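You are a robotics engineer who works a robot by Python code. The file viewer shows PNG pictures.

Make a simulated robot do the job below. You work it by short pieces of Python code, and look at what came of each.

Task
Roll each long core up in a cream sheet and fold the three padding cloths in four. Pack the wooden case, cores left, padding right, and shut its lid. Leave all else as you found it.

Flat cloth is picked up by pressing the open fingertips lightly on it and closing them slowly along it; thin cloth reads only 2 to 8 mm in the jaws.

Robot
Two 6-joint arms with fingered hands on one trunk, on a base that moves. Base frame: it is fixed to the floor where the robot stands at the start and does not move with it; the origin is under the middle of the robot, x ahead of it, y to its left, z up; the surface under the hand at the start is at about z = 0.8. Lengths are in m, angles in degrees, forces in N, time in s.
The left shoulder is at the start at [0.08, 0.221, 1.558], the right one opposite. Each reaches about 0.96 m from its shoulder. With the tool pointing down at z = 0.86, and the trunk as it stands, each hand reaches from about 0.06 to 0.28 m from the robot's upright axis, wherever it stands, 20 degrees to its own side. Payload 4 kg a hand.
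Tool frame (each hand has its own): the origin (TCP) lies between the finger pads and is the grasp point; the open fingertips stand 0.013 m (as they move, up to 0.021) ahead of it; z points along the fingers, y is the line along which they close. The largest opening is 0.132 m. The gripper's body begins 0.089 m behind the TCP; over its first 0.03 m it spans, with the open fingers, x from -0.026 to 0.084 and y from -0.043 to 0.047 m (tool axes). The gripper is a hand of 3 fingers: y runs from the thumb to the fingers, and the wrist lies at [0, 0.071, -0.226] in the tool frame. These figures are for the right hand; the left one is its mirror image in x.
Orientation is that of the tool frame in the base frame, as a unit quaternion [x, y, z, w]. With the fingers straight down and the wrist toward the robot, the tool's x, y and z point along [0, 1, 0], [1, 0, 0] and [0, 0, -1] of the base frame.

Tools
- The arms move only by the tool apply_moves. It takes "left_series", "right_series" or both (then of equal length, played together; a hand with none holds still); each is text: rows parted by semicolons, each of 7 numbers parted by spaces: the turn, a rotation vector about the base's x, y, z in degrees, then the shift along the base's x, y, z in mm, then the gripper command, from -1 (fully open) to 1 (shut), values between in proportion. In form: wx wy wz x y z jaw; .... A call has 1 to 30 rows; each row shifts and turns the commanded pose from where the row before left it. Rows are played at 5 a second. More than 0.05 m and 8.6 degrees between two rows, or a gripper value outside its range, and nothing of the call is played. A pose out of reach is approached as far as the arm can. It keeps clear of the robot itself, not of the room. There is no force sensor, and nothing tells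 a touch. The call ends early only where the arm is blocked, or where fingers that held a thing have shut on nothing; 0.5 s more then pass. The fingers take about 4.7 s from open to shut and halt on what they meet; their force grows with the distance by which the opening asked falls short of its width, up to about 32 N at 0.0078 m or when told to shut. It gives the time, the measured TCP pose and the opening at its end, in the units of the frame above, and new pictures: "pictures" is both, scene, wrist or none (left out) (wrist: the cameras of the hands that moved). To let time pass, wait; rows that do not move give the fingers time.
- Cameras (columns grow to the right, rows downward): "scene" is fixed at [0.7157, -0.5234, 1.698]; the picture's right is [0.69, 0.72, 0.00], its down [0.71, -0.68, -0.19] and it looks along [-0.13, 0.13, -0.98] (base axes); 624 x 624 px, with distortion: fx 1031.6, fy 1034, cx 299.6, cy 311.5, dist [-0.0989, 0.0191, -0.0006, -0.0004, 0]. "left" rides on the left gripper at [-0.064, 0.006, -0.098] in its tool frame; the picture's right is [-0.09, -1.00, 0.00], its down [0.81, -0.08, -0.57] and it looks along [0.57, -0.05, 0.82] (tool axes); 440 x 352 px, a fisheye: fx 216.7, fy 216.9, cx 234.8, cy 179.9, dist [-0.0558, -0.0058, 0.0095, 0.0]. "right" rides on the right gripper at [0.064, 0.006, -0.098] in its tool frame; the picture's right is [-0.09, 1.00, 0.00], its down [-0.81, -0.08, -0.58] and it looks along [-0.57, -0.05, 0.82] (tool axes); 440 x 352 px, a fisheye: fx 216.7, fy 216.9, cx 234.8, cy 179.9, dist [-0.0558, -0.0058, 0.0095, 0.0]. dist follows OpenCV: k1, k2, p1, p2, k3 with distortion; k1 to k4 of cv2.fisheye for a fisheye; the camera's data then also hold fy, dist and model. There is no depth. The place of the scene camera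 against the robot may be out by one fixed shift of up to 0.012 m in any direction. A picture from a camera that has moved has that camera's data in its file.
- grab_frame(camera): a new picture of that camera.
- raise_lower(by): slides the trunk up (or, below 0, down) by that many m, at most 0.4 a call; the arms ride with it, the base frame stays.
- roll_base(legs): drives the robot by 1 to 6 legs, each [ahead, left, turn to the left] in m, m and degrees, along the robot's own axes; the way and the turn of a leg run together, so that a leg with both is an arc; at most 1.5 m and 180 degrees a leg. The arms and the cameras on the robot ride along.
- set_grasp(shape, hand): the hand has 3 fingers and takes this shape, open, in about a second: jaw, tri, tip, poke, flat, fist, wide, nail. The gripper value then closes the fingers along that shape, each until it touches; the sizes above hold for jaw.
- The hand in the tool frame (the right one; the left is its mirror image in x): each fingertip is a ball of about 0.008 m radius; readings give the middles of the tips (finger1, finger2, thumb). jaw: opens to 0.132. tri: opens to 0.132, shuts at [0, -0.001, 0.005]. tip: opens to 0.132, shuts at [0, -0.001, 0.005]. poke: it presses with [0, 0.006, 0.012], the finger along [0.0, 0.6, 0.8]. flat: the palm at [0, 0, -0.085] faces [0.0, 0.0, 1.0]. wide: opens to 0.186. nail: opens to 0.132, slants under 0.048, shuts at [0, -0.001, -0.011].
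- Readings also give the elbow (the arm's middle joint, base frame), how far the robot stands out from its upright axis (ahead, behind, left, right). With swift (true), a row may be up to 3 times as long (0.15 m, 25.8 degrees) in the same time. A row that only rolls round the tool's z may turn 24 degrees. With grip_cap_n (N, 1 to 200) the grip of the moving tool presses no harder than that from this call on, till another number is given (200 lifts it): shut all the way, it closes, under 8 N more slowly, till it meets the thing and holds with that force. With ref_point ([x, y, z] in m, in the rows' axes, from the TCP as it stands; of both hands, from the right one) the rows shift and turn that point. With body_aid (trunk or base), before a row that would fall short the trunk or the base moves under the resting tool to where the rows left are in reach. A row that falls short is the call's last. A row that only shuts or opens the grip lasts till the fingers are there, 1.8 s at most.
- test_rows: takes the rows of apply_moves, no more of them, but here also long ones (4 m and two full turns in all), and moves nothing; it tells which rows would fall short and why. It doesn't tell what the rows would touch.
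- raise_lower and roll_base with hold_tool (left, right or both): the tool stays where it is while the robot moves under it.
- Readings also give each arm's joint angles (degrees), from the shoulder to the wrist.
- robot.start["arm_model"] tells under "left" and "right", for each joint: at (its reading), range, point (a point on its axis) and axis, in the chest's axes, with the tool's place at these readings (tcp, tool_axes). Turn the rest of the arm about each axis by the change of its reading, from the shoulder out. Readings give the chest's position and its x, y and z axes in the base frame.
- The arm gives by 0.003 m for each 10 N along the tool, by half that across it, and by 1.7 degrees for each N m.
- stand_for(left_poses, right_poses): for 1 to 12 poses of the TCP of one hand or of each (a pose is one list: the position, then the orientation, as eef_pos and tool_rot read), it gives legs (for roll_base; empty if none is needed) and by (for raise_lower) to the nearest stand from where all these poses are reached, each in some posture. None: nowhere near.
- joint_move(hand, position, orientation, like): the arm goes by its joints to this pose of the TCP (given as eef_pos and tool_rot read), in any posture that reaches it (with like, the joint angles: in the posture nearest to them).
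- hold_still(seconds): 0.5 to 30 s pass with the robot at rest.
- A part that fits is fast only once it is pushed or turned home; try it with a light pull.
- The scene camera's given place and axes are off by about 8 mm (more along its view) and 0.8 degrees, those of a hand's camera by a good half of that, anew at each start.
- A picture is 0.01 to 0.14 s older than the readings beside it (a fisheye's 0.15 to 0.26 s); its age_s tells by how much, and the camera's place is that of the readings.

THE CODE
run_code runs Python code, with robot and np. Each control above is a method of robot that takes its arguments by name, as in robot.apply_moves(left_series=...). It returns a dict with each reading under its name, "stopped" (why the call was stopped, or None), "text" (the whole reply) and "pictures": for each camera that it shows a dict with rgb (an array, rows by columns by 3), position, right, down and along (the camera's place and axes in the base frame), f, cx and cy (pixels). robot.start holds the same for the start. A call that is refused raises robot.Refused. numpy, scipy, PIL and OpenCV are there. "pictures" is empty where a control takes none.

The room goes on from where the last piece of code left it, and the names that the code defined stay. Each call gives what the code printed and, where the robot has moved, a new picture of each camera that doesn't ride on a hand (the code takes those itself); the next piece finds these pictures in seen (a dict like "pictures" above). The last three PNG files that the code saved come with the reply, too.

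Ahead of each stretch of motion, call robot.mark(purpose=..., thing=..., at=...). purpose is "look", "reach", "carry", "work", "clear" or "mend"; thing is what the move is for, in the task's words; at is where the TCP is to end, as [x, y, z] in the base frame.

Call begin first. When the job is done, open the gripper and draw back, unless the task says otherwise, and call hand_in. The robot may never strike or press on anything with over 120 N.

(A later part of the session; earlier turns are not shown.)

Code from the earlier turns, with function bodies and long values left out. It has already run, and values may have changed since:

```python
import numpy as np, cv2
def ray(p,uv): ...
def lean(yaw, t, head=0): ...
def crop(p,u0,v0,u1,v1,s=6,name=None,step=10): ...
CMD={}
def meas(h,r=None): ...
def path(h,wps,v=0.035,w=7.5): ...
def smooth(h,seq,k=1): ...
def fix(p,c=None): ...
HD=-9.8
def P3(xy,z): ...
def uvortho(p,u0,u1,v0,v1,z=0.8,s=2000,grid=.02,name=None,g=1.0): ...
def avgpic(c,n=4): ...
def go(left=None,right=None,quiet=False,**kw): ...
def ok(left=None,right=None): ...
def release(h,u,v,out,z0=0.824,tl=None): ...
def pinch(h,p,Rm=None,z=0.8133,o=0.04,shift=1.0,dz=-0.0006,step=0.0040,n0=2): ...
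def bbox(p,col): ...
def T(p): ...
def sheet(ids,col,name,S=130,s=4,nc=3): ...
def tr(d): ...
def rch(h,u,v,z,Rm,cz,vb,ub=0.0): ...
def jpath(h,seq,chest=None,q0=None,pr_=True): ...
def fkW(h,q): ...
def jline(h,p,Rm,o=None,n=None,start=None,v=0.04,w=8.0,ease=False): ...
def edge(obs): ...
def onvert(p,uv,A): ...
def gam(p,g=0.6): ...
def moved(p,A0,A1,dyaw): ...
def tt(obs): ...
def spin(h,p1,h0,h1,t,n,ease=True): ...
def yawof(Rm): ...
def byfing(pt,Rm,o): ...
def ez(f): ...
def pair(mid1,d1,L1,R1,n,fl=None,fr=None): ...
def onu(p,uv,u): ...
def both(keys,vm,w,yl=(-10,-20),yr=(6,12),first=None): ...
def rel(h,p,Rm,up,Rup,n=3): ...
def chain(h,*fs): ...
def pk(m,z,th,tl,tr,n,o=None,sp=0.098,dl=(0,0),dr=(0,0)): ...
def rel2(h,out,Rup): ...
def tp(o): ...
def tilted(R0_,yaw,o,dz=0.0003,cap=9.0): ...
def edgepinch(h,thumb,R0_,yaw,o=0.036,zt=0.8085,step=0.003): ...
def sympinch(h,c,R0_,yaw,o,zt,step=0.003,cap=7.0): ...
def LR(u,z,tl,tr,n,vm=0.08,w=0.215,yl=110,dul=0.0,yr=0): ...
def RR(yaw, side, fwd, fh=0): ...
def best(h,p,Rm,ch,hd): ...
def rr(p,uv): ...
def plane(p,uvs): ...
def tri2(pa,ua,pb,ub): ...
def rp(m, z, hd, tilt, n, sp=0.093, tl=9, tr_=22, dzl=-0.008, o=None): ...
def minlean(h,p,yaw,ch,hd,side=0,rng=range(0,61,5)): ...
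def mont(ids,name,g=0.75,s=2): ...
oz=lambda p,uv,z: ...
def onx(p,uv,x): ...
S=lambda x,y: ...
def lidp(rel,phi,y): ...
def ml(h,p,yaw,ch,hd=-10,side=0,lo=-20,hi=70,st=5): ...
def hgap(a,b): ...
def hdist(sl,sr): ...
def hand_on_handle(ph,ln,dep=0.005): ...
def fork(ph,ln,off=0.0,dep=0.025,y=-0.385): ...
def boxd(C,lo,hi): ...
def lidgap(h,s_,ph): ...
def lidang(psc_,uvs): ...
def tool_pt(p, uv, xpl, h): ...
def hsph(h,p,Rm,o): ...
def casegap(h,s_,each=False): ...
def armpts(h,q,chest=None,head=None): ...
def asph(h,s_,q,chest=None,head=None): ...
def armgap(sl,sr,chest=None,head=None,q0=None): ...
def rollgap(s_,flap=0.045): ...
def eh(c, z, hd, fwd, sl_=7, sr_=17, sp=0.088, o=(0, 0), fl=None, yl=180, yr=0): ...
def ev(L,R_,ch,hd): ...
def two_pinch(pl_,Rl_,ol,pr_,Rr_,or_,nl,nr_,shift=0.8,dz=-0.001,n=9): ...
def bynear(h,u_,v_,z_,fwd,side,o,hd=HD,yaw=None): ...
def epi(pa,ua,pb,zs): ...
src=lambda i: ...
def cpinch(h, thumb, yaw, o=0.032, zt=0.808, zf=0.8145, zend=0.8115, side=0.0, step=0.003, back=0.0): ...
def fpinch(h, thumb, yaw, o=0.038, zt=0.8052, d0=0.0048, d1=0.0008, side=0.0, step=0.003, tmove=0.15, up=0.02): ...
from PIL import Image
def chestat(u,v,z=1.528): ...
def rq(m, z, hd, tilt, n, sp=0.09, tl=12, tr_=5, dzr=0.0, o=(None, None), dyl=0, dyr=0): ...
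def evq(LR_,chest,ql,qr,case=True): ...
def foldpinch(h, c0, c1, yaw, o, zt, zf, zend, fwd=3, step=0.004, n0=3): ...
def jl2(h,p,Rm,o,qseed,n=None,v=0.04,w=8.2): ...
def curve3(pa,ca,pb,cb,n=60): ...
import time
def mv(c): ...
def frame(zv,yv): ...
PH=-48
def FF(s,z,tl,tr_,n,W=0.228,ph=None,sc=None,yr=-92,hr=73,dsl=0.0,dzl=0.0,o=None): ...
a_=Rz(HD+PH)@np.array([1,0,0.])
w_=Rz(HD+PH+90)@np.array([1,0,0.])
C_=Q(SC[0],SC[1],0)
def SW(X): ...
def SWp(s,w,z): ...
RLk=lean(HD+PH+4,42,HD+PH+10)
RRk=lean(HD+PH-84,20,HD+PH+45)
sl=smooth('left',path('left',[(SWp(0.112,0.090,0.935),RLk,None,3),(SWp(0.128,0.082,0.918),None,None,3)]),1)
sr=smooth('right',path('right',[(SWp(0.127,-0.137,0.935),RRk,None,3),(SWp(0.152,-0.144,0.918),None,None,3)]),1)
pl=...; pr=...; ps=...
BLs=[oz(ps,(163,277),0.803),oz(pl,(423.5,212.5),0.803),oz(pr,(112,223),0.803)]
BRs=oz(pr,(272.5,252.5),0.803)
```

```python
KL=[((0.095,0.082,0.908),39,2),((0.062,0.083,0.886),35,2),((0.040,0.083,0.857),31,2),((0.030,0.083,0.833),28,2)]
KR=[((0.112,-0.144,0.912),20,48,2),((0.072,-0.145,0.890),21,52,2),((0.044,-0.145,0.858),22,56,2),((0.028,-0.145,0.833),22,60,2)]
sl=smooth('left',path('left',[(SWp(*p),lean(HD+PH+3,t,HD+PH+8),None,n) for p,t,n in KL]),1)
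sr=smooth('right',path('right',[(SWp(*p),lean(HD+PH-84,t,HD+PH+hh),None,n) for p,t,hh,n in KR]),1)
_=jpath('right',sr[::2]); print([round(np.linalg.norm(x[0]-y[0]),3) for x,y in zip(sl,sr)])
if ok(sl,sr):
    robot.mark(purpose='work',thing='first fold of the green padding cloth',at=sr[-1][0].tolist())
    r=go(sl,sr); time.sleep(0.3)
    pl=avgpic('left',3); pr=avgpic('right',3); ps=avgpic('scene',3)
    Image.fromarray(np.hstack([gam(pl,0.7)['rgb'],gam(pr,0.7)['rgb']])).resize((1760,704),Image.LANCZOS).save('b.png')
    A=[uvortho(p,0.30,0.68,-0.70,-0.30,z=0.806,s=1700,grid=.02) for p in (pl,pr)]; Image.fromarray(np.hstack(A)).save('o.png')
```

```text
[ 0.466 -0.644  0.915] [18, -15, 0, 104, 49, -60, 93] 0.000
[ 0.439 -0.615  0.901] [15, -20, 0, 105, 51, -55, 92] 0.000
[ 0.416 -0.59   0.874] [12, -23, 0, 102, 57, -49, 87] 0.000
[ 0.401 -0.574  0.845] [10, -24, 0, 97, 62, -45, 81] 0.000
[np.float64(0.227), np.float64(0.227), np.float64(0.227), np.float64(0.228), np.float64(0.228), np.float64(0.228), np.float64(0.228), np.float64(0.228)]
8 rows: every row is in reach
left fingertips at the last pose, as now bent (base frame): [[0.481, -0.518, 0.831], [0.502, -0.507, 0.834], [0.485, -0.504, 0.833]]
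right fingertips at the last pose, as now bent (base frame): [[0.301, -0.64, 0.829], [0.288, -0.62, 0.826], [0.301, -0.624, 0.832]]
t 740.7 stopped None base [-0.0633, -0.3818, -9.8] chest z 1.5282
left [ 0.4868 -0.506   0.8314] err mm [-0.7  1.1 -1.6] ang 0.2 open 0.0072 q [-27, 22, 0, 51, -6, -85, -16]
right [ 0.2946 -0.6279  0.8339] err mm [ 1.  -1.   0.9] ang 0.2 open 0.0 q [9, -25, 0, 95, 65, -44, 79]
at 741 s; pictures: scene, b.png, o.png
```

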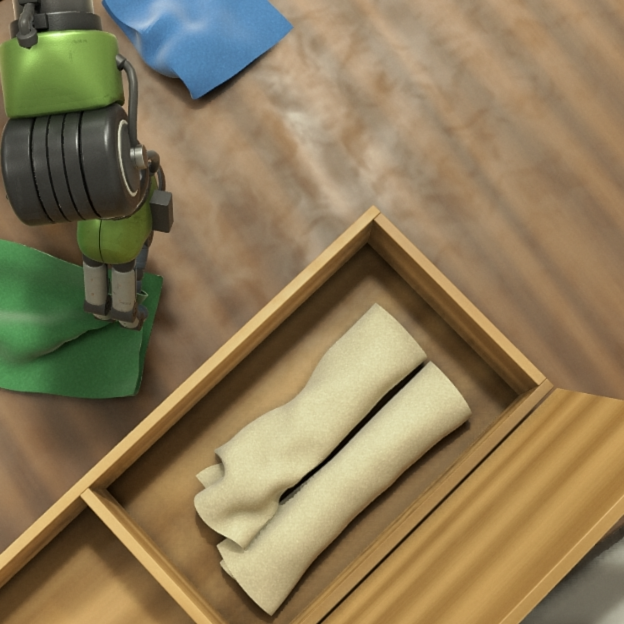

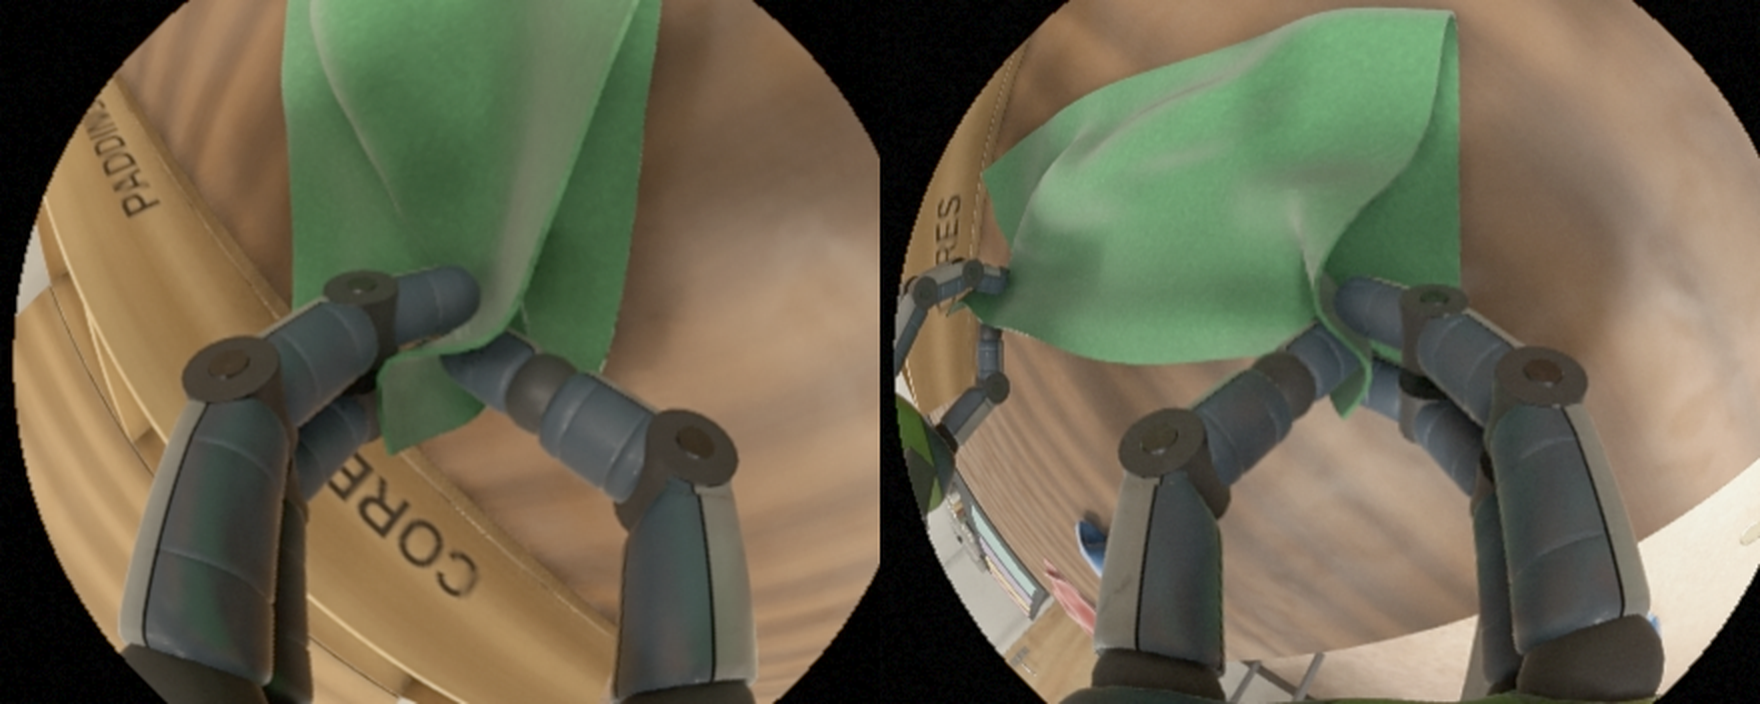

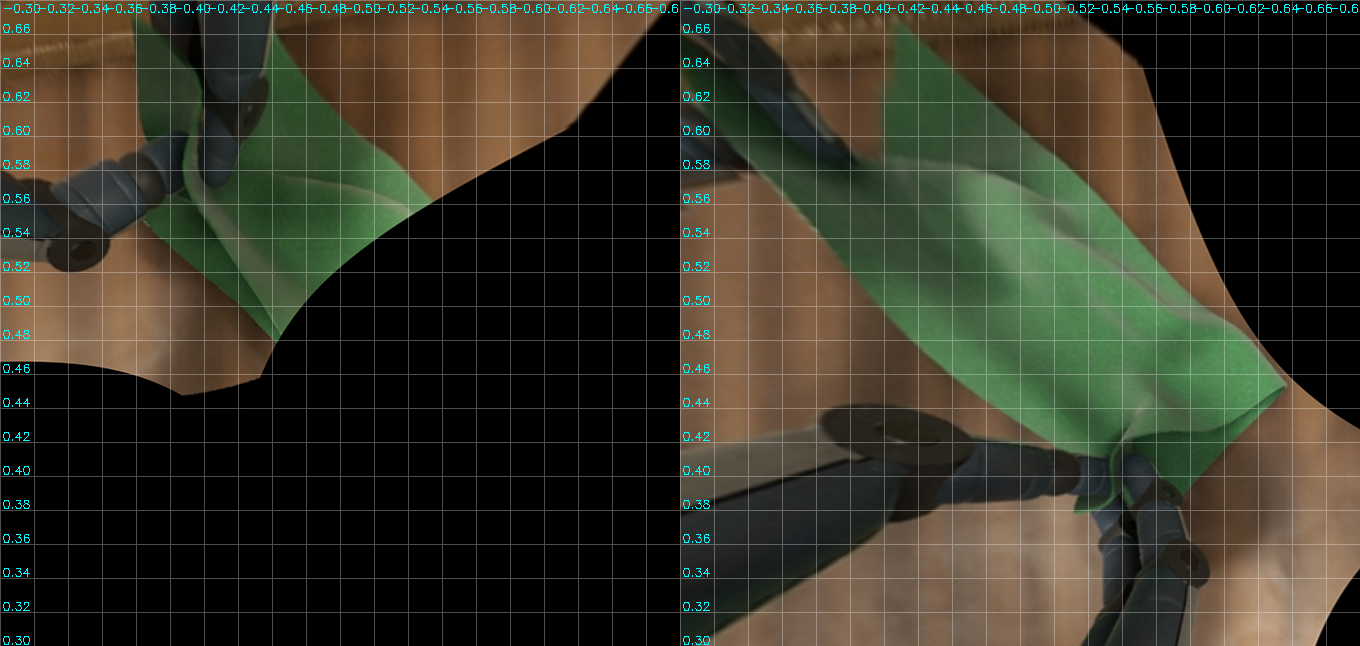

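```python
KL2=[((0.044,0.083,0.868),32,2),((0.072,0.083,0.903),36,2),((0.112,0.083,0.920),40,2),((0.143,0.083,0.908),42,2),((0.148,0.083,0.889),42,2)]
KR2=[((0.044,-0.145,0.870),22,56,2),((0.076,-0.145,0.908),21,52,2),((0.125,-0.145,0.926),20,48,2),((0.160,-0.145,0.915),20,45,2),((0.166,-0.145,0.897),20,45,2)]
mk=lambda KL,KR:(smooth('left',path('left',[(SWp(*p),lean(HD+PH+3,t,HD+PH+8),None,n) for p,t,n in KL]),1),smooth('right',path('right',[(SWp(*p),lean(HD+PH-84,t,HD+PH+hh),None,n) for p,t,hh,n in KR]),1))
sl,sr=mk(KL2,KR2); print([round(casegap('left',s),3) for s in sl]); _=jpath('right',sr[-1:])
if ok(sl,sr) and min(casegap('left',s) for s in sl[3:])>0.008:
    robot.mark(purpose='mend',thing='first fold of the green padding cloth',at=sr[-1][0].tolist())
    r=go(sl,sr); time.sleep(0.3)
    pl=avgpic('left',3); pr=avgpic('right',3); ps=avgpic('scene',3)
    Image.fromarray(np.hstack([gam(pl,0.7)['rgb'],gam(pr,0.7)['rgb']])).resize((1760,704),Image.LANCZOS).save('b.png')
```

```text
[np.float64(0.033), np.float64(0.05), np.float64(0.056), np.float64(0.051), np.float64(0.047), np.float64(0.043), np.float64(0.036), np.float64(0.027), np.float64(0.018), np.float64(0.011)]
[ 0.488 -0.67   0.897] [21, -11, 0, 97, 51, -61, 89] 0.000
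10 rows: every row is in reach
left fingertips at the last pose, as now bent (base frame): [[0.544, -0.619, 0.889], [0.565, -0.607, 0.891], [0.548, -0.604, 0.888]]
right fingertips at the last pose, as now bent (base frame): [[0.374, -0.757, 0.894], [0.362, -0.737, 0.889], [0.374, -0.741, 0.895]]
t 743.7 stopped None base [-0.0633, -0.3818, -9.8] chest z 1.5282
left [ 0.55   -0.6068  0.8873] err mm [-0.4  0.2 -1.7] ang 0.1 open 0.007 q [-30, 33, 0, 41, -3, -72, -13]
right [ 0.3686 -0.7448  0.8973] err mm [ 1.5 -1.1  0.3] ang 0.4 open 0.0 q [21, -11, 0, 98, 51, -61, 90]
at 744 s; pictures: scene, b.png
```

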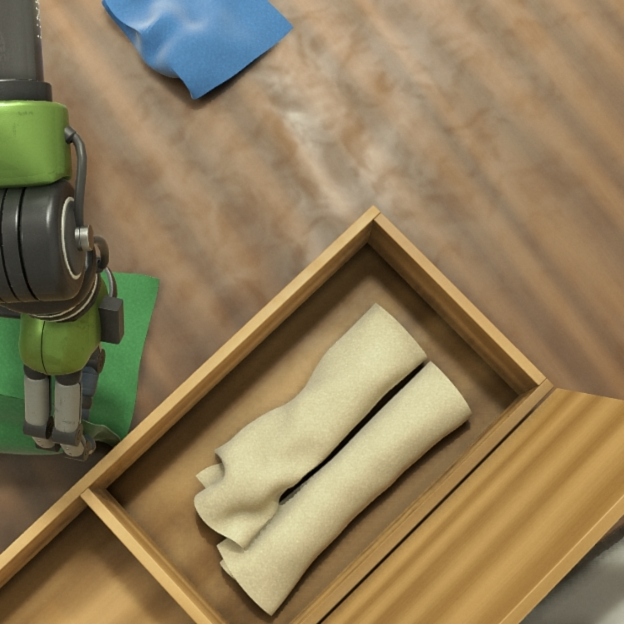

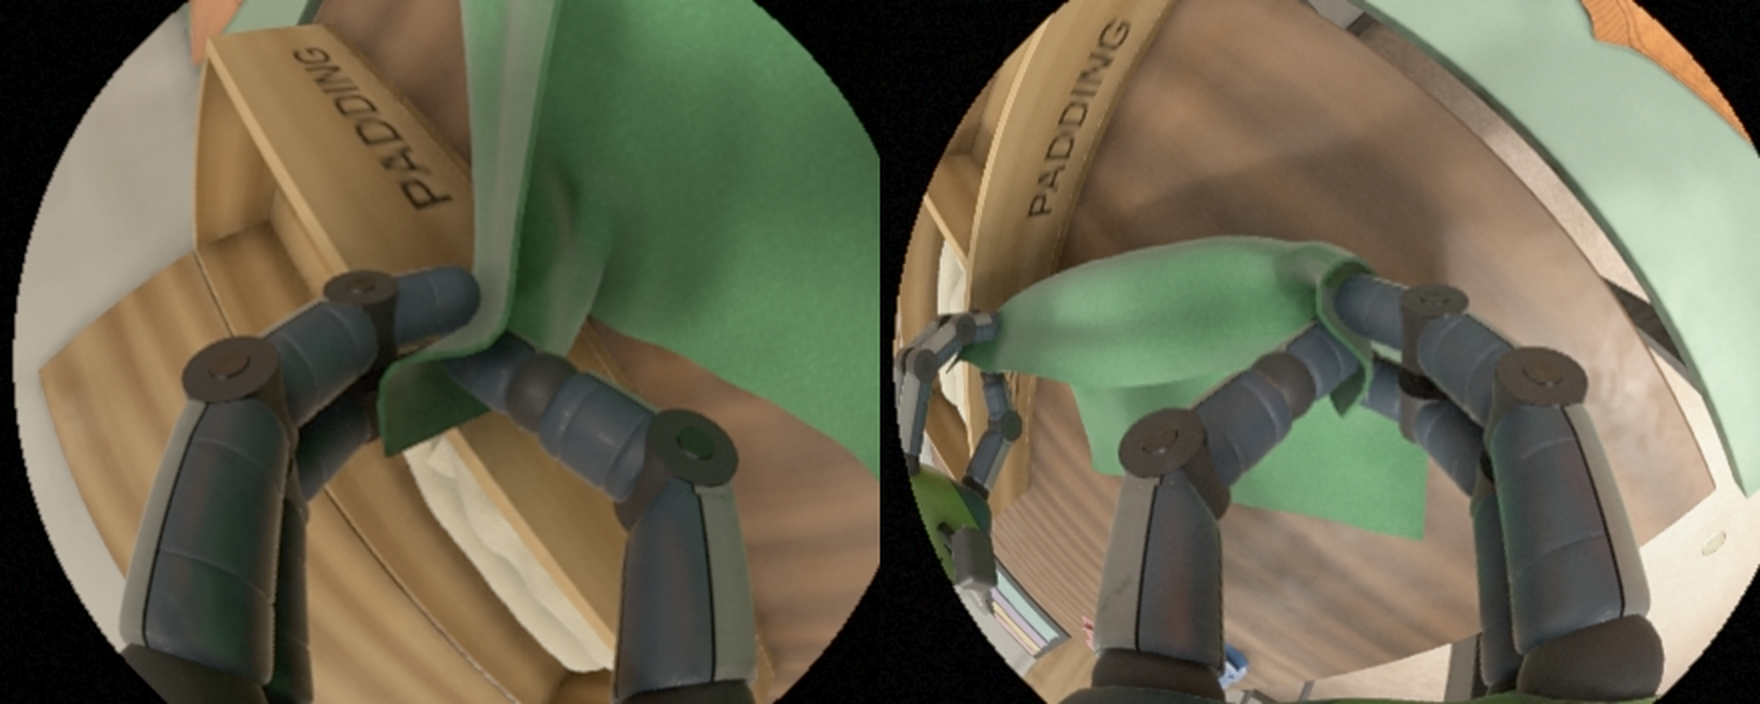

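```python
print(SW(oz(ps,(159,279),0.803)),SW(oz(pr,(271.5,270),0.803)),SW(oz(pr,(107,236),0.803)))
KL3=[((0.115,0.082,0.887),39,2),((0.076,0.081,0.877),35,2),((0.047,0.080,0.857),31,2),((0.031,0.080,0.832),28,2)]
KR3=[((0.126,-0.146,0.896),20,48,2),((0.081,-0.147,0.884),21,52,2),((0.048,-0.148,0.860),22,56,2),((0.030,-0.148,0.832),22,60,2)]
sl,sr=mk(KL3,KR3)
if ok(sl,sr):
    robot.mark(purpose='work',thing='first fold of the green padding cloth',at=sr[-1][0].tolist())
    r=go(sl,sr); time.sleep(0.3)
    pl=avgpic('left',3); pr=avgpic('right',3); ps=avgpic('scene',3)
    Image.fromarray(np.hstack([gam(pl,0.7)['rgb'],gam(pr,0.7)['rgb']])).resize((1760,704),Image.LANCZOS).save('b.png')
    A=[uvortho(p,0.30,0.68,-0.70,-0.30,z=0.806,s=1700,grid=.02) for p in (pl,pr)]; Image.fromarray(np.hstack(A)).save('o.png')
```

```text
[0.003 0.098 0.803] [ 0.01  -0.175  0.803] [-0.011  0.108  0.803]
8 rows: every row is in reach
left fingertips at the last pose, as now bent (base frame): [[0.479, -0.521, 0.83], [0.5, -0.51, 0.832], [0.483, -0.507, 0.831]]
right fingertips at the last pose, as now bent (base frame): [[0.3, -0.643, 0.828], [0.287, -0.623, 0.825], [0.299, -0.627, 0.831]]
t 745.9 stopped None base [-0.0633, -0.3818, -9.8] chest z 1.5282
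left [ 0.4848 -0.5085  0.8313] err mm [-0.7  1.1 -0.7] ang 0.2 open 0.007 q [-27, 22, 0, 52, -6, -85, -16]
right [ 0.2936 -0.6308  0.833 ] err mm [ 1.5 -0.6  1. ] ang 0.3 open 0.0 q [10, -25, 0, 95, 66, -44, 78]
at 746 s; pictures: scene, b.png, o.png
```

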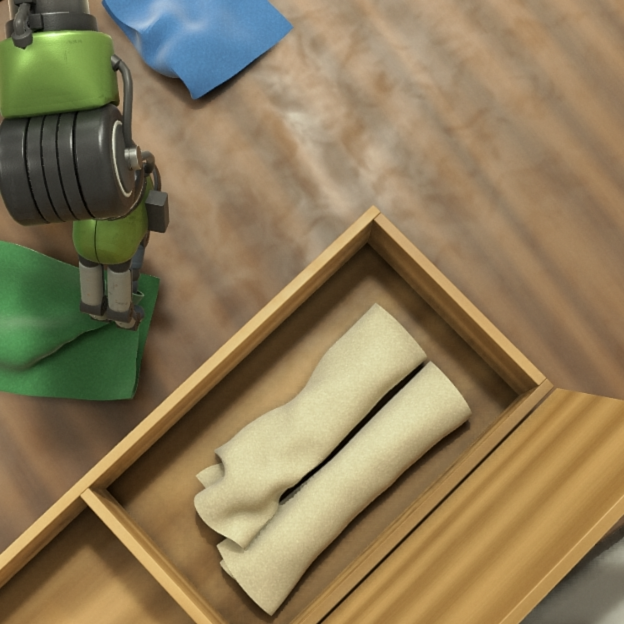

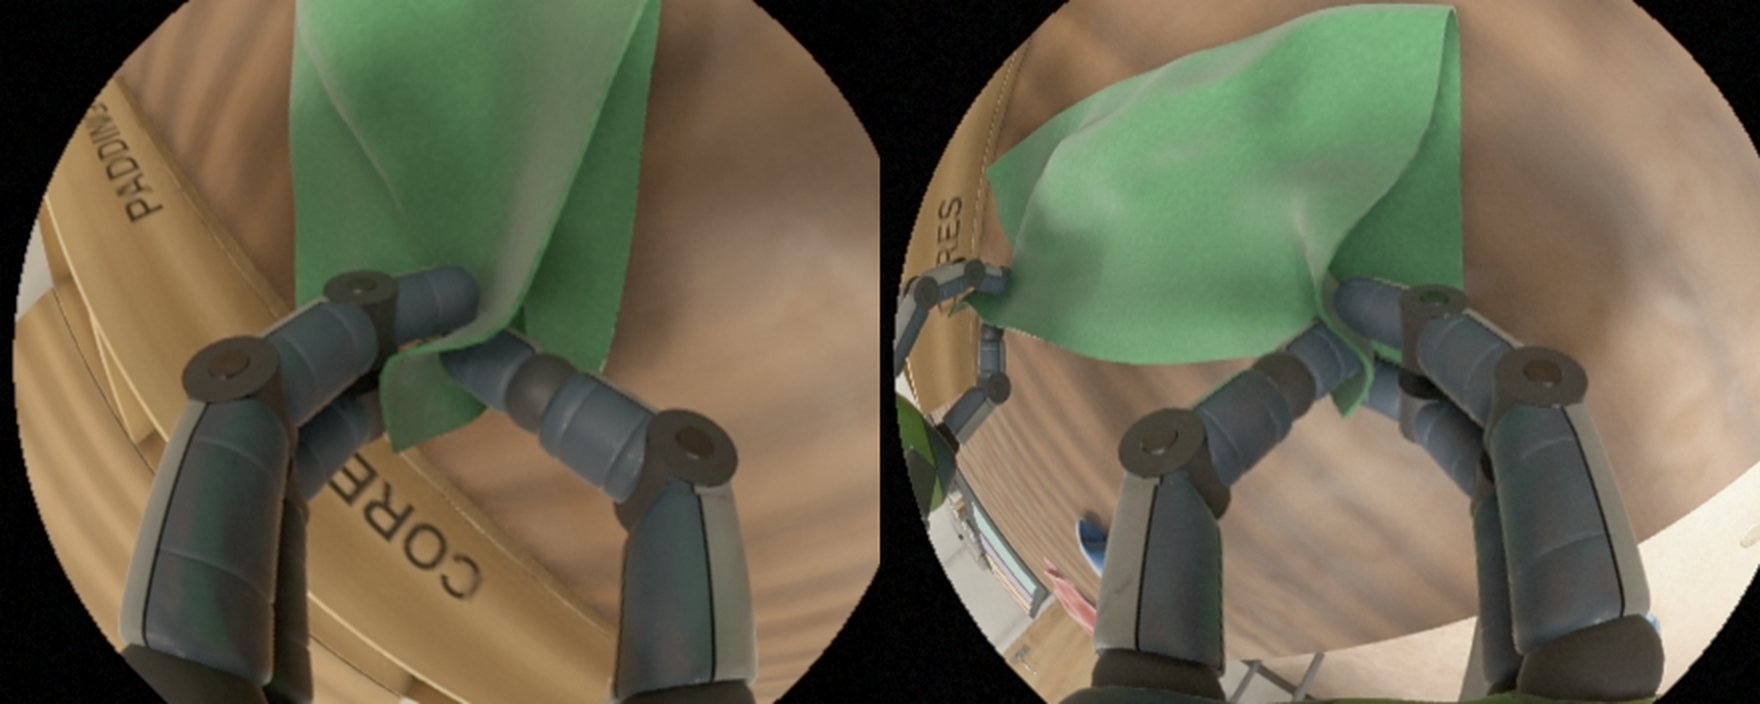

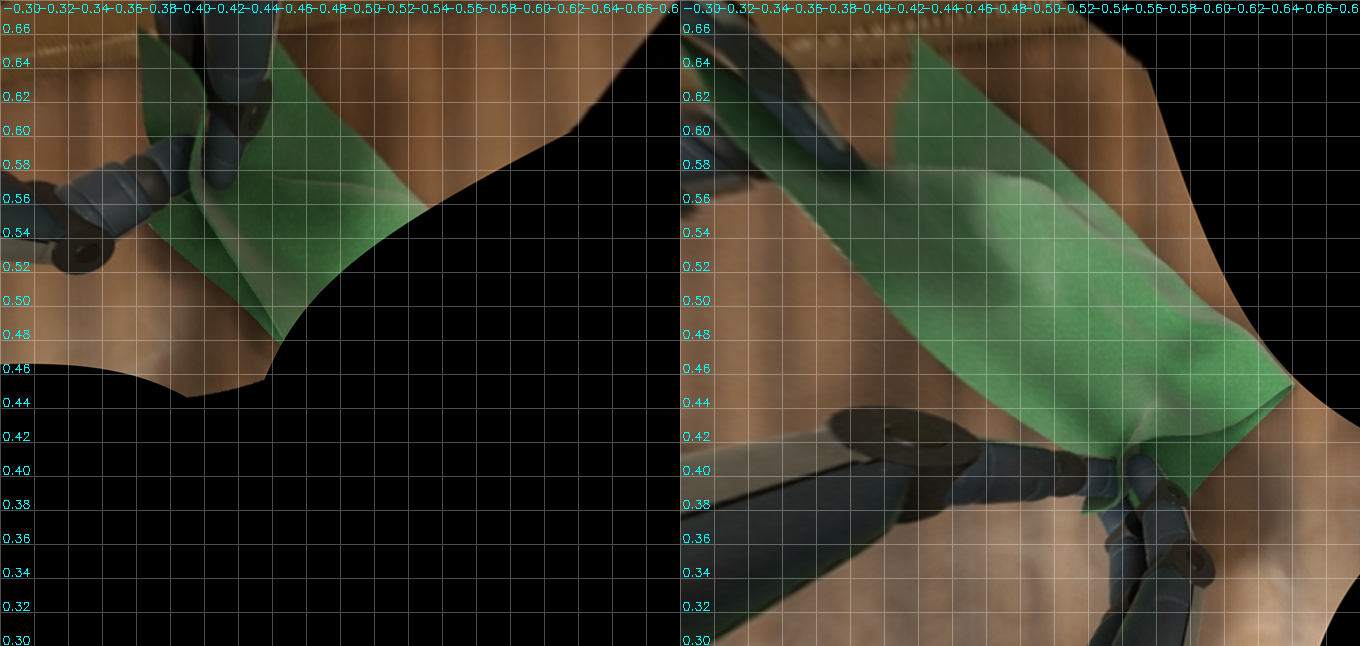

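```python
ps=avgpic('scene',6); crop(gam(ps,.5),0,230,180,420,5,'c.png'); pr=avgpic('right',6); crop(gam(pr,.6),40,0,310,200,4,'a.png')
print(SW(oz(pr,(287,4),0.806)),SW(oz(ps,(134,398),0.805)),SW(oz(ps,(2,391),0.808)))
```

```text
[ 0.137 -0.167  0.806] [0.111 0.105 0.805] [ 0.134 -0.008  0.808]
at 746 s; pictures: c.png, a.png
```

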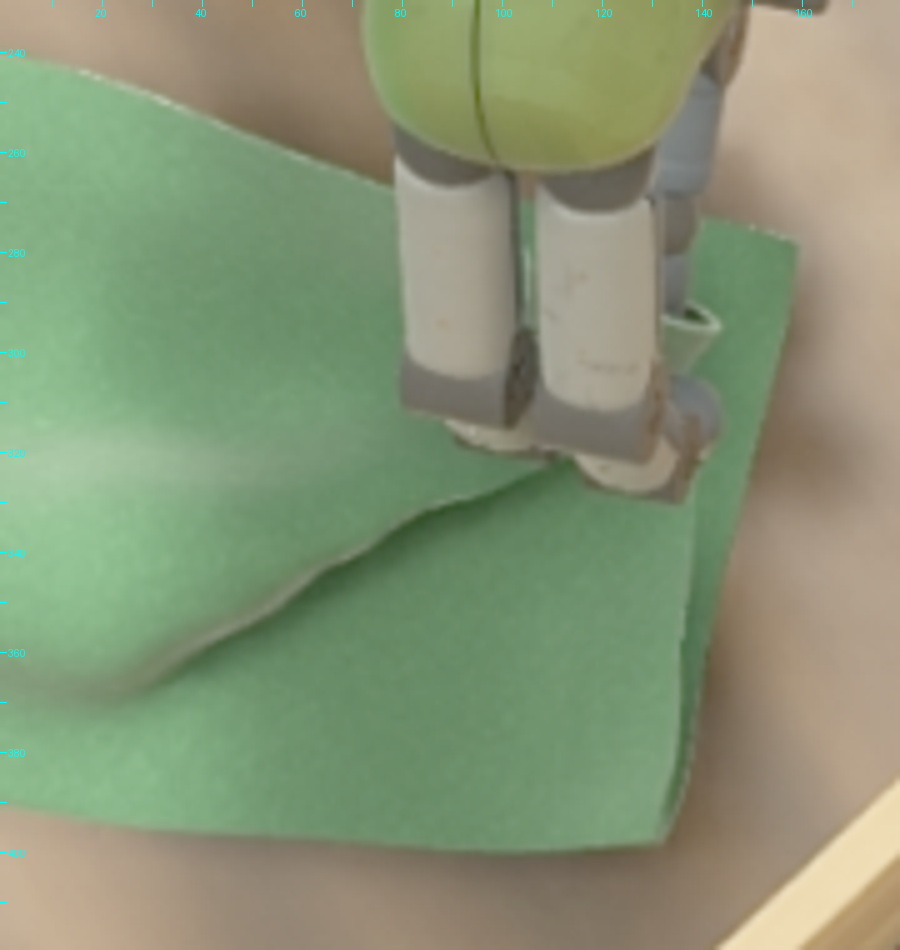

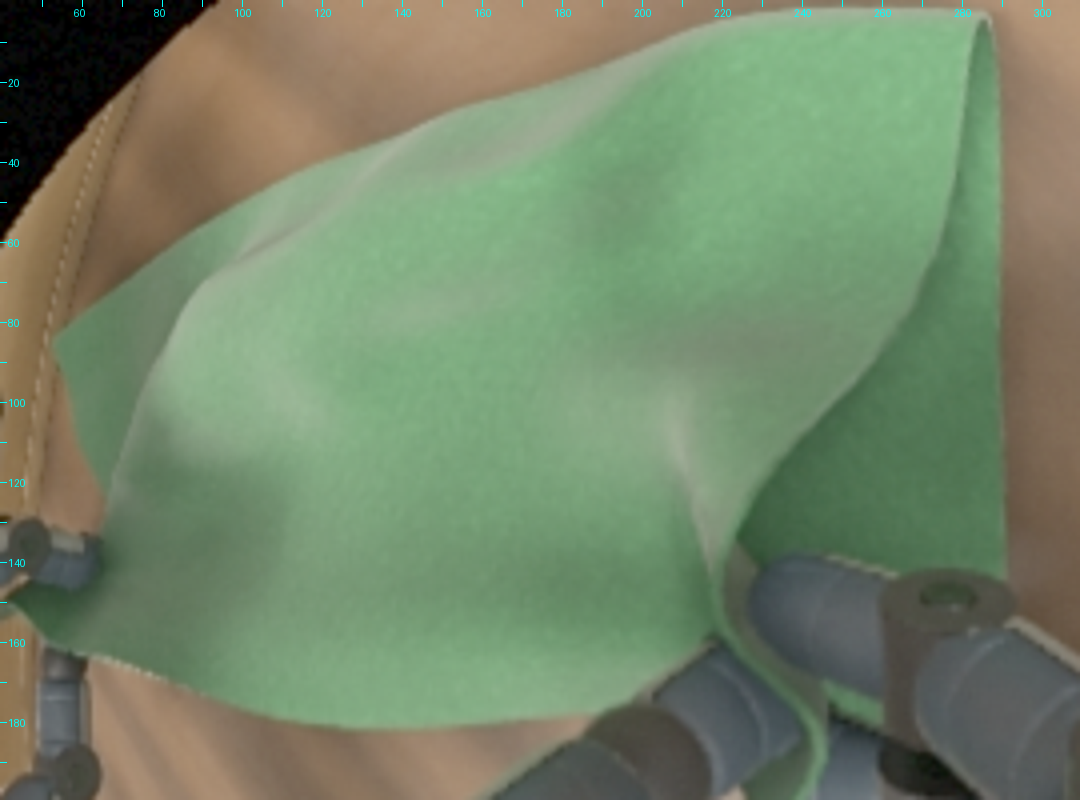

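```python
crop(gam(pr,.6),10,120,90,200,10,'a.png'); pl=avgpic('left',5); crop(gam(pl,.6),170,120,290,240,7,'b.png')
pc,Rm_=meas('left')[:2]
for ua,p2,ub in [((196,225),pr,(35,157)),((191,185),ps,(143,294)),((191,185),pr,(41,148))]:
    X,e=tri2(pl,ua,p2,ub); print(SW(X),round(e,4),((X-pc)@Rm_).round(3))
```

```text
[0.027 0.084 0.864] 0.0024 [ 0.005  0.013 -0.03 ]
[0.034 0.089 0.847] 0.022 [ 0.01   0.012 -0.012]
[0.036 0.073 0.856] 0.0015 [-0.007  0.017 -0.019]
at 746 s; pictures: a.png, b.png
```

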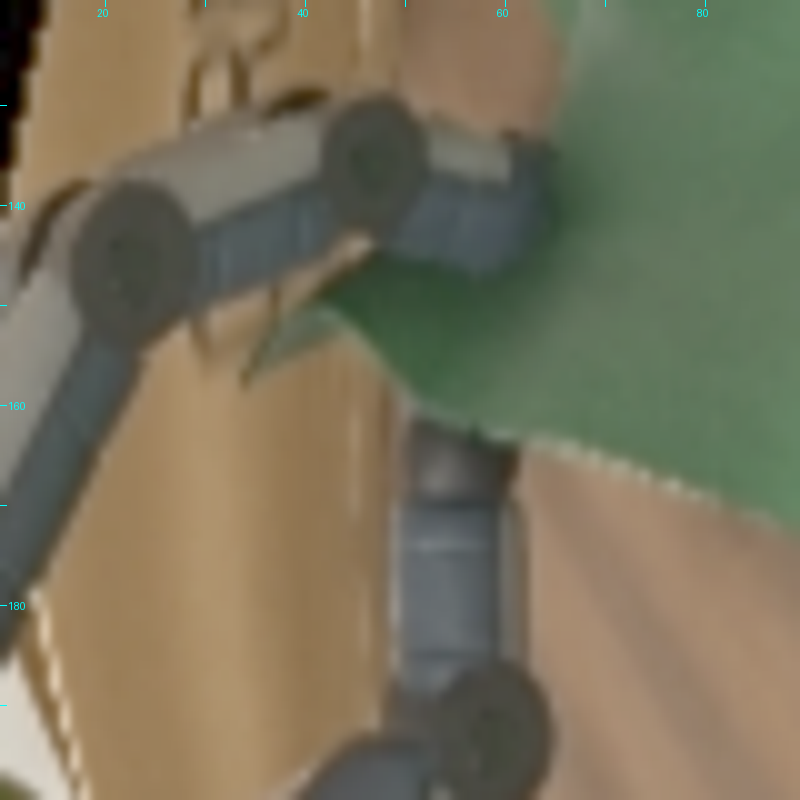

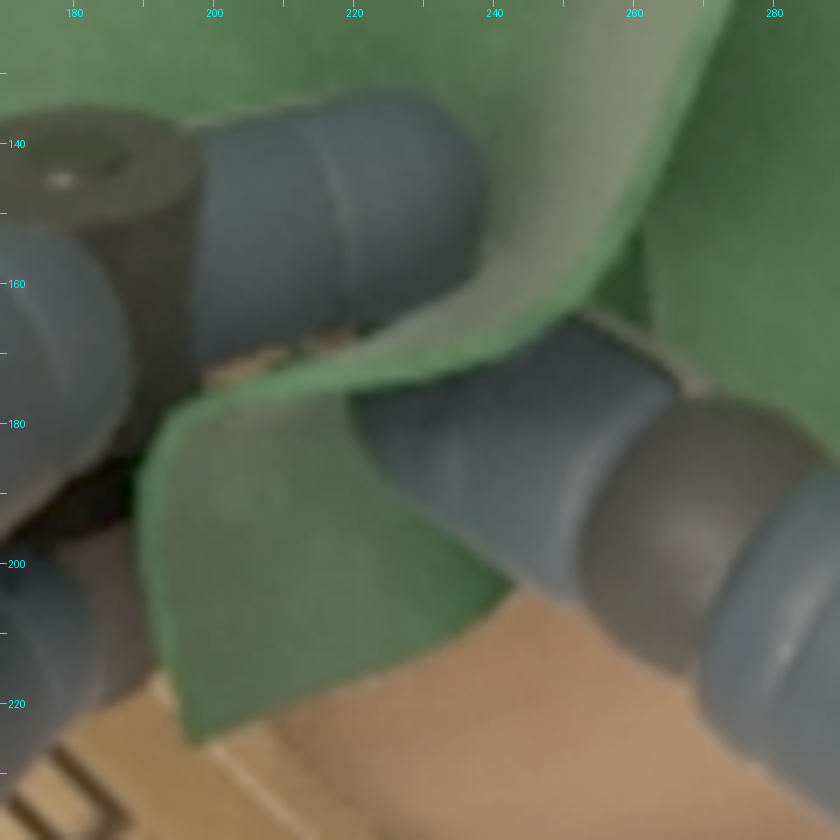

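```python
KL4=[((0.046,0.079,0.862),34,2),((0.082,0.078,0.880),42,2),((0.108,0.078,0.868),45,2),((0.078,0.078,0.848),44,2),((0.050,0.079,0.829),40,3)]
KR4=[((0.036,-0.148,0.850),22,58,2),((0.052,-0.148,0.864),22,55,2),((0.066,-0.148,0.860),22,52,2),((0.050,-0.148,0.845),22,55,2),((0.031,-0.149,0.827),22,60,3)]
sl,sr=mk(KL4,KR4); print([round(casegap('left',s),3) for s in sl])
if ok(sl,sr):
    r=go(sl,sr); time.sleep(0.3)
    ps=avgpic('scene',4); crop(gam(ps,.5),0,230,180,440,5,'c.png'); pr=avgpic('right',4); crop(gam(pr,.6),40,0,310,200,4,'a.png')
```

```text
[np.float64(0.029), np.float64(0.042), np.float64(0.053), np.float64(0.047), np.float64(0.04), np.float64(0.037), np.float64(0.039), np.float64(0.03), np.float64(0.023), np.float64(0.017), np.float64(0.011)]
11 rows: every row is in reach
left fingertips at the last pose, as now bent (base frame): [[0.488, -0.538, 0.829], [0.509, -0.526, 0.831], [0.492, -0.523, 0.828]]
right fingertips at the last pose, as now bent (base frame): [[0.299, -0.644, 0.823], [0.287, -0.624, 0.82], [0.299, -0.629, 0.826]]
t 749.4 stopped None base [-0.0633, -0.3818, -9.8] chest z 1.5282
left [ 0.4949 -0.5258  0.8289] err mm [ 0.1  0.4 -0.1] ang 0.2 open 0.007 q [-27, 18, 0, 55, -3, -72, -16]
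right [ 0.2934 -0.632   0.828 ] err mm [ 1.6 -0.4  1. ] ang 0.3 open 0.0 q [10, -24, 0, 94, 66, -44, 78]
at 749 s; pictures: scene, c.png, a.png
```

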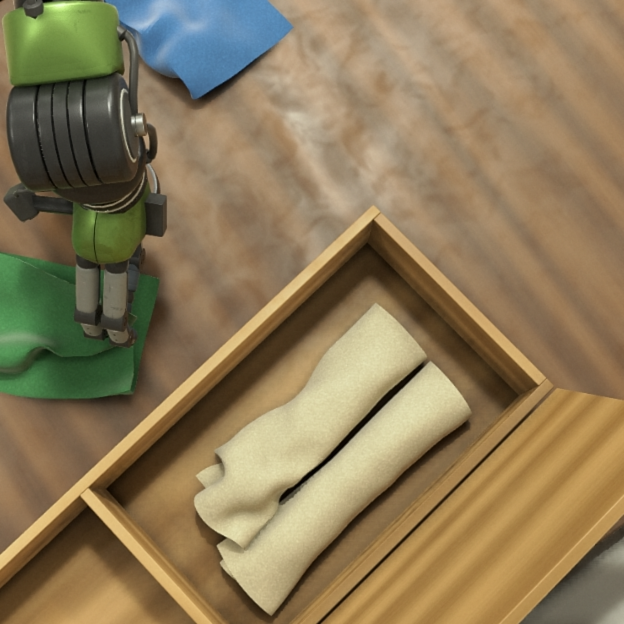

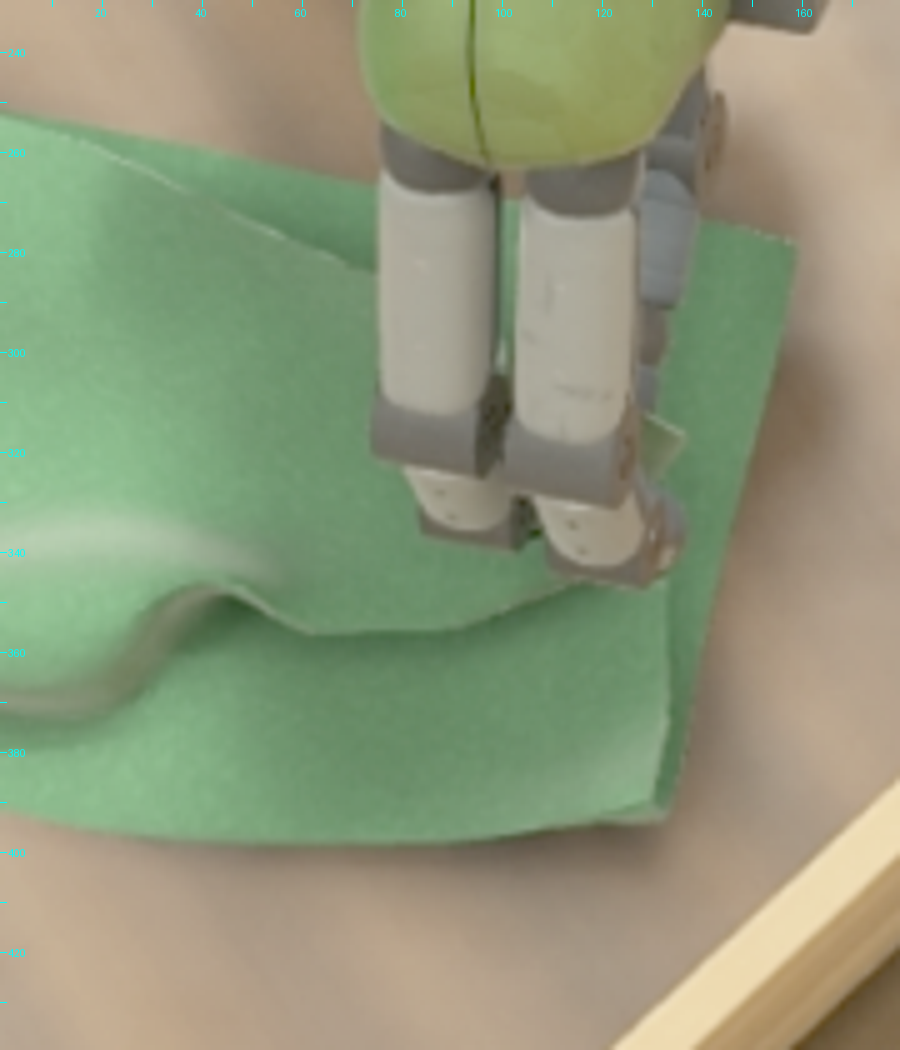

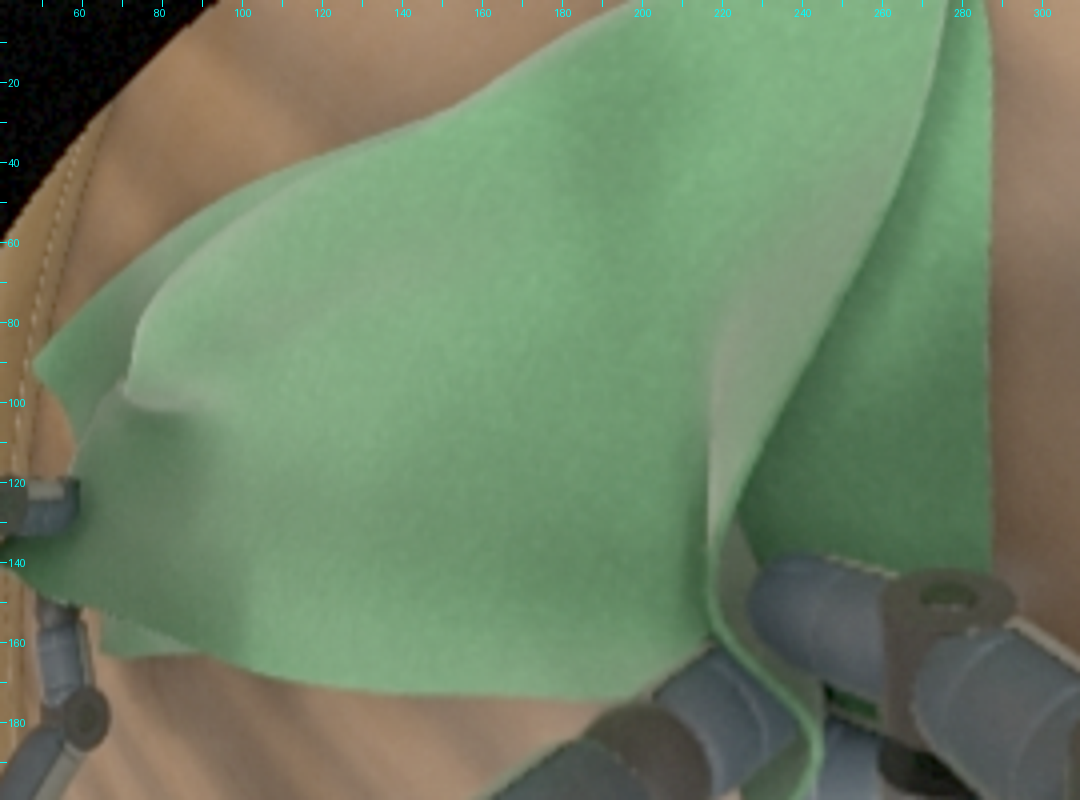

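```python
KL5=[((0.054,0.080,0.865),38,2),((0.080,0.081,0.902),38,2),((0.114,0.081,0.920),40,2),((0.143,0.081,0.908),42,2),((0.148,0.081,0.889),42,2),((0.124,0.080,0.882),41,2),((0.096,0.079,0.857),39,2),((0.066,0.079,0.829),36,3)]
KR5=[((0.046,-0.147,0.868),22,56,2),((0.078,-0.146,0.907),21,52,2),((0.125,-0.146,0.926),20,48,2),((0.160,-0.146,0.915),20,45,2),((0.166,-0.146,0.897),20,45,2),((0.122,-0.147,0.890),20,48,2),((0.084,-0.148,0.860),21,54,2),((0.048,-0.149,0.828),22,60,3)]
sl,sr=mk(KL5,KR5); print([round(casegap('left',s),3) for s in sl])
if ok(sl,sr):
    robot.mark(purpose='mend',thing='first fold of the green padding cloth',at=sr[-1][0].tolist())
    r=go(sl,sr); time.sleep(0.3)
    ps=avgpic('scene',4); crop(gam(ps,.5),0,230,180,450,4,'c.png'); pr=avgpic('right',4); crop(gam(pr,.6),40,0,330,240,4,'a.png')
```

```text
[np.float64(0.029), np.float64(0.047), np.float64(0.053), np.float64(0.049), np.float64(0.047), np.float64(0.043), np.float64(0.037), np.float64(0.028), np.float64(0.019), np.float64(0.015), np.float64(0.017), np.float64(0.023), np.float64(0.031), np.float64(0.038), np.float64(0.029), np.float64(0.02), np.float64(0.011)]
17 rows: every row is in reach
left fingertips at the last pose, as now bent (base frame): [[0.497, -0.551, 0.828], [0.518, -0.54, 0.83], [0.501, -0.537, 0.827]]
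right fingertips at the last pose, as now bent (base frame): [[0.308, -0.659, 0.824], [0.296, -0.639, 0.821], [0.308, -0.643, 0.827]]
t 753.3 stopped None base [-0.0633, -0.3818, -9.8] chest z 1.5282
left [ 0.5029 -0.5397  0.8288] err mm [-0.4  0.  -0.2] ang 0.2 open 0.007 q [-28, 24, 0, 47, -4, -74, -15]
right [ 0.3014 -0.6465  0.8288] err mm [ 0.6 -0.5  0.8] ang 0.3 open 0.0 q [13, -22, 0, 93, 65, -48, 77]
at 754 s; pictures: scene, c.png, a.png
```

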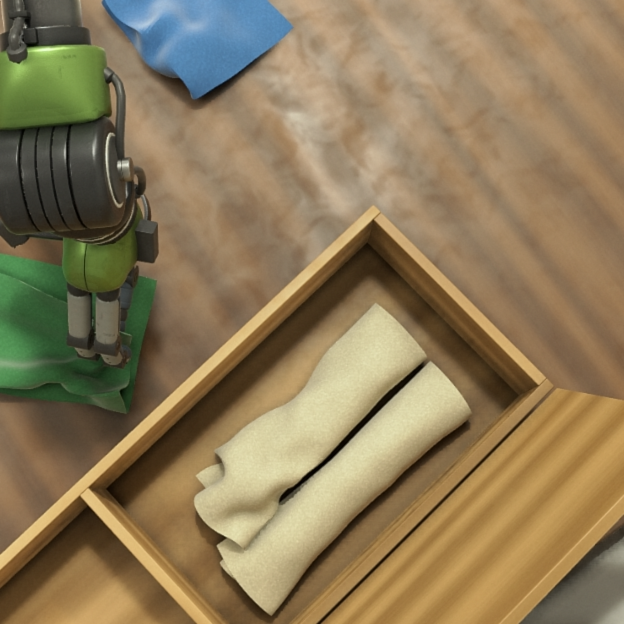

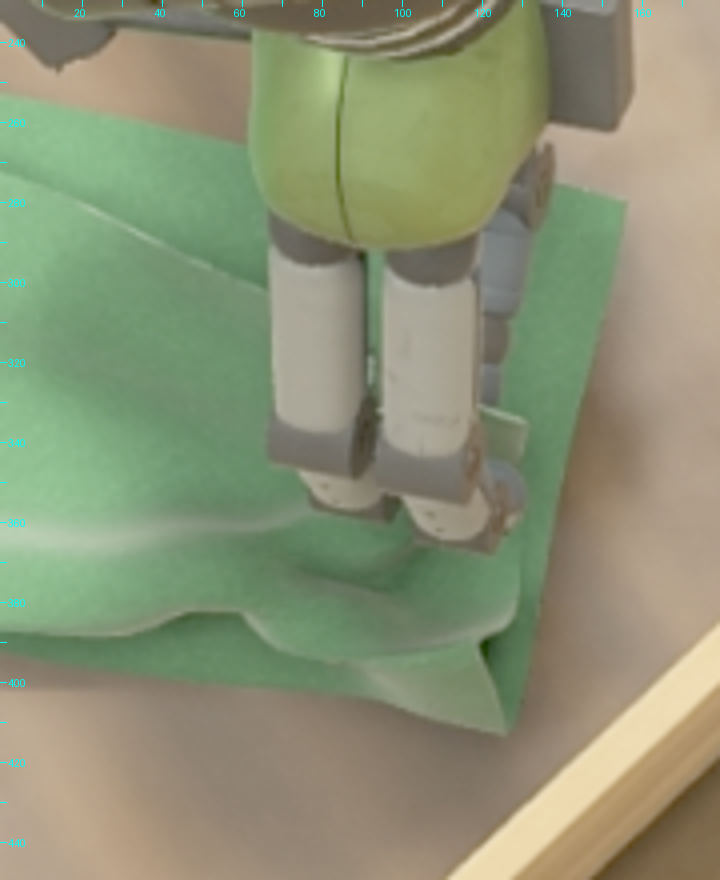

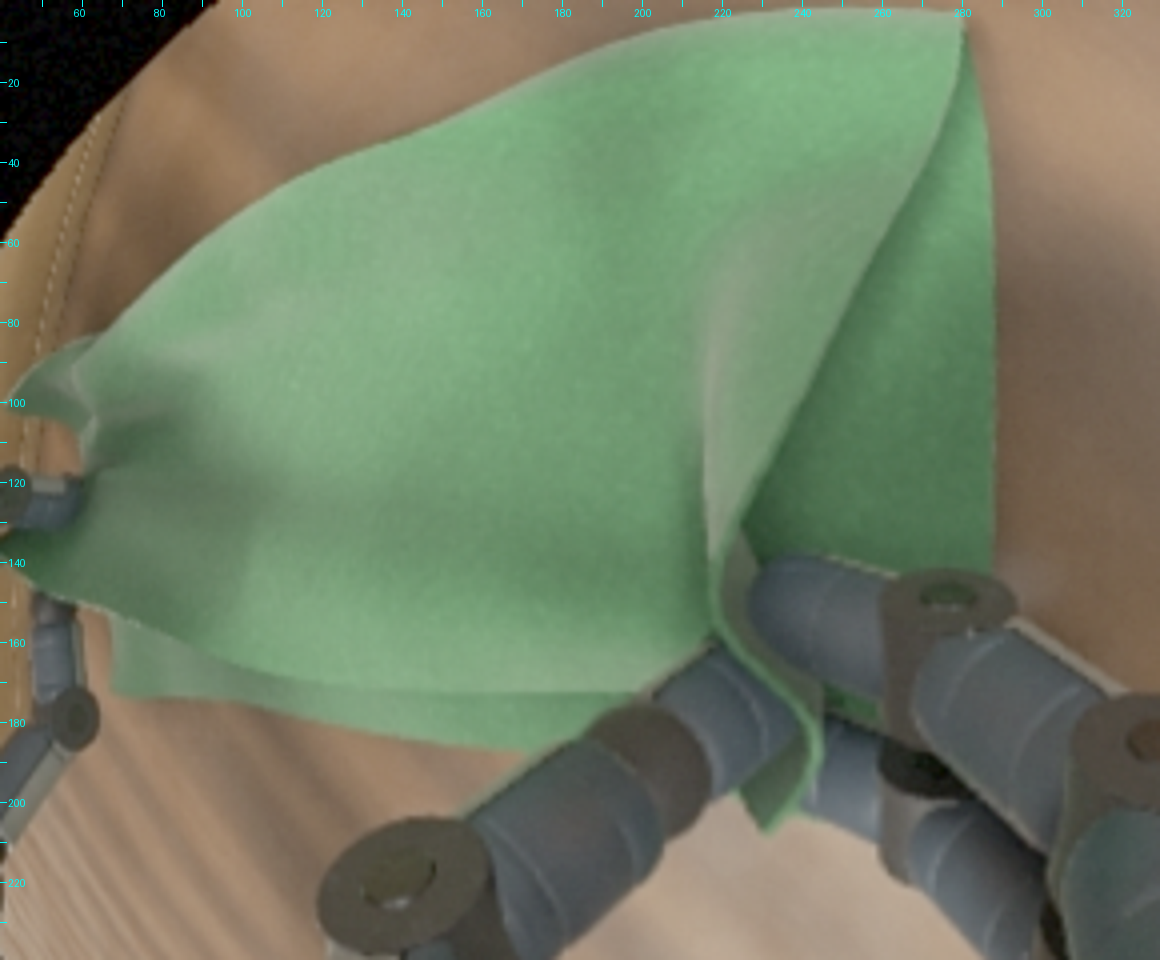

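```python
CMD['left'][2]=0.0; CMD['right'][2]=0.0
Rl1=lean(HD+PH+3,26,HD+PH+8); Rr1=lean(HD+PH-84,12,HD+PH+60)
sl=path('left',[(SWp(0.046,0.081,0.824),Rl1,0.0,3),(None,None,0.010,1),(SWp(0.034,0.083,0.825),lean(HD+PH+3,18,HD+PH+8),0.028,4),(SWp(0.005,0.087,0.826),lean(HD+PH+3,12,HD+PH+8),0.03,3),(SWp(-0.02,0.088,0.848),None,None,2),(SWp(-0.02,0.07,0.895),lean(HD+PH-8,14,HD+PH),0.035,3)])
sr=path('right',[(SWp(0.033,-0.150,0.823),Rr1,0.0,3),(None,None,0.006,1),(SWp(0.030,-0.158,0.823),lean(HD+PH-84,6,HD+PH+60),0.026,4),(SWp(0.024,-0.182,0.824),None,0.028,3),(SWp(0.022,-0.195,0.848),None,None,2),(SWp(0.04,-0.17,0.90),lean(HD+PH-86,8,HD+PH+45),0.035,3)])
print([round(casegap('left',s),3) for s in sl],[round(casegap('right',s),3) for s in sr])
if ok(sl,sr):
    robot.mark(purpose='clear',thing='green padding cloth',at=sr[-1][0].tolist())
    r=go(sl,sr); time.sleep(0.3)
    pl=avgpic('left',3); pr=avgpic('right',3); ps=avgpic('scene',3)
    Image.fromarray(np.hstack([gam(pl,0.7)['rgb'],gam(pr,0.7)['rgb']])).resize((1760,704),Image.LANCZOS).save('b.png')
    A=[uvortho(p,0.30,0.68,-0.70,-0.30,z=0.806,s=1700,grid=.02) for p in (pl,pr)]; Image.fromarray(np.hstack(A)).save('o.png')
```

```text
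[np.float64(0.009), np.float64(0.008), np.float64(0.007), np.float64(0.005), np.float64(0.004), np.float64(0.004), np.float64(0.004), np.float64(0.004), np.float64(0.005), np.float64(0.006), np.float64(0.007), np.float64(0.018), np.float64(0.029), np.float64(0.044), np.float64(0.06), np.float64(0.075)] [np.float64(0.008), np.float64(0.007), np.float64(0.006), np.float64(0.006), np.float64(0.006), np.float64(0.006), np.float64(0.006), np.float64(0.007), np.float64(0.007), np.float64(0.007), np.float64(0.007), np.float64(0.019), np.float64(0.031), np.float64(0.048), np.float64(0.065), np.float64(0.082)]
16 rows: every row is in reach
left fingertips at the last pose, as now bent (base frame): [[0.441, -0.482, 0.892], [0.464, -0.475, 0.893], [0.448, -0.469, 0.894]]
right fingertips at the last pose, as now bent (base frame): [[0.285, -0.663, 0.895], [0.272, -0.643, 0.894], [0.285, -0.648, 0.897]]
t 757.9 stopped None base [-0.0633, -0.3818, -9.8] chest z 1.5282
left [ 0.4496 -0.4719  0.8946] err mm [-0.3 -0.1 -0.4] ang 0.3 open 0.0334 q [-28, 19, 0, 68, -14, -109, -29]
right [ 0.2797 -0.6507  0.9004] err mm [ 0.9 -0.3  0.4] ang 0.2 open 0.0338 q [9, -24, 0, 112, 38, -60, 112]
at 758 s; pictures: scene, b.png, o.png
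```

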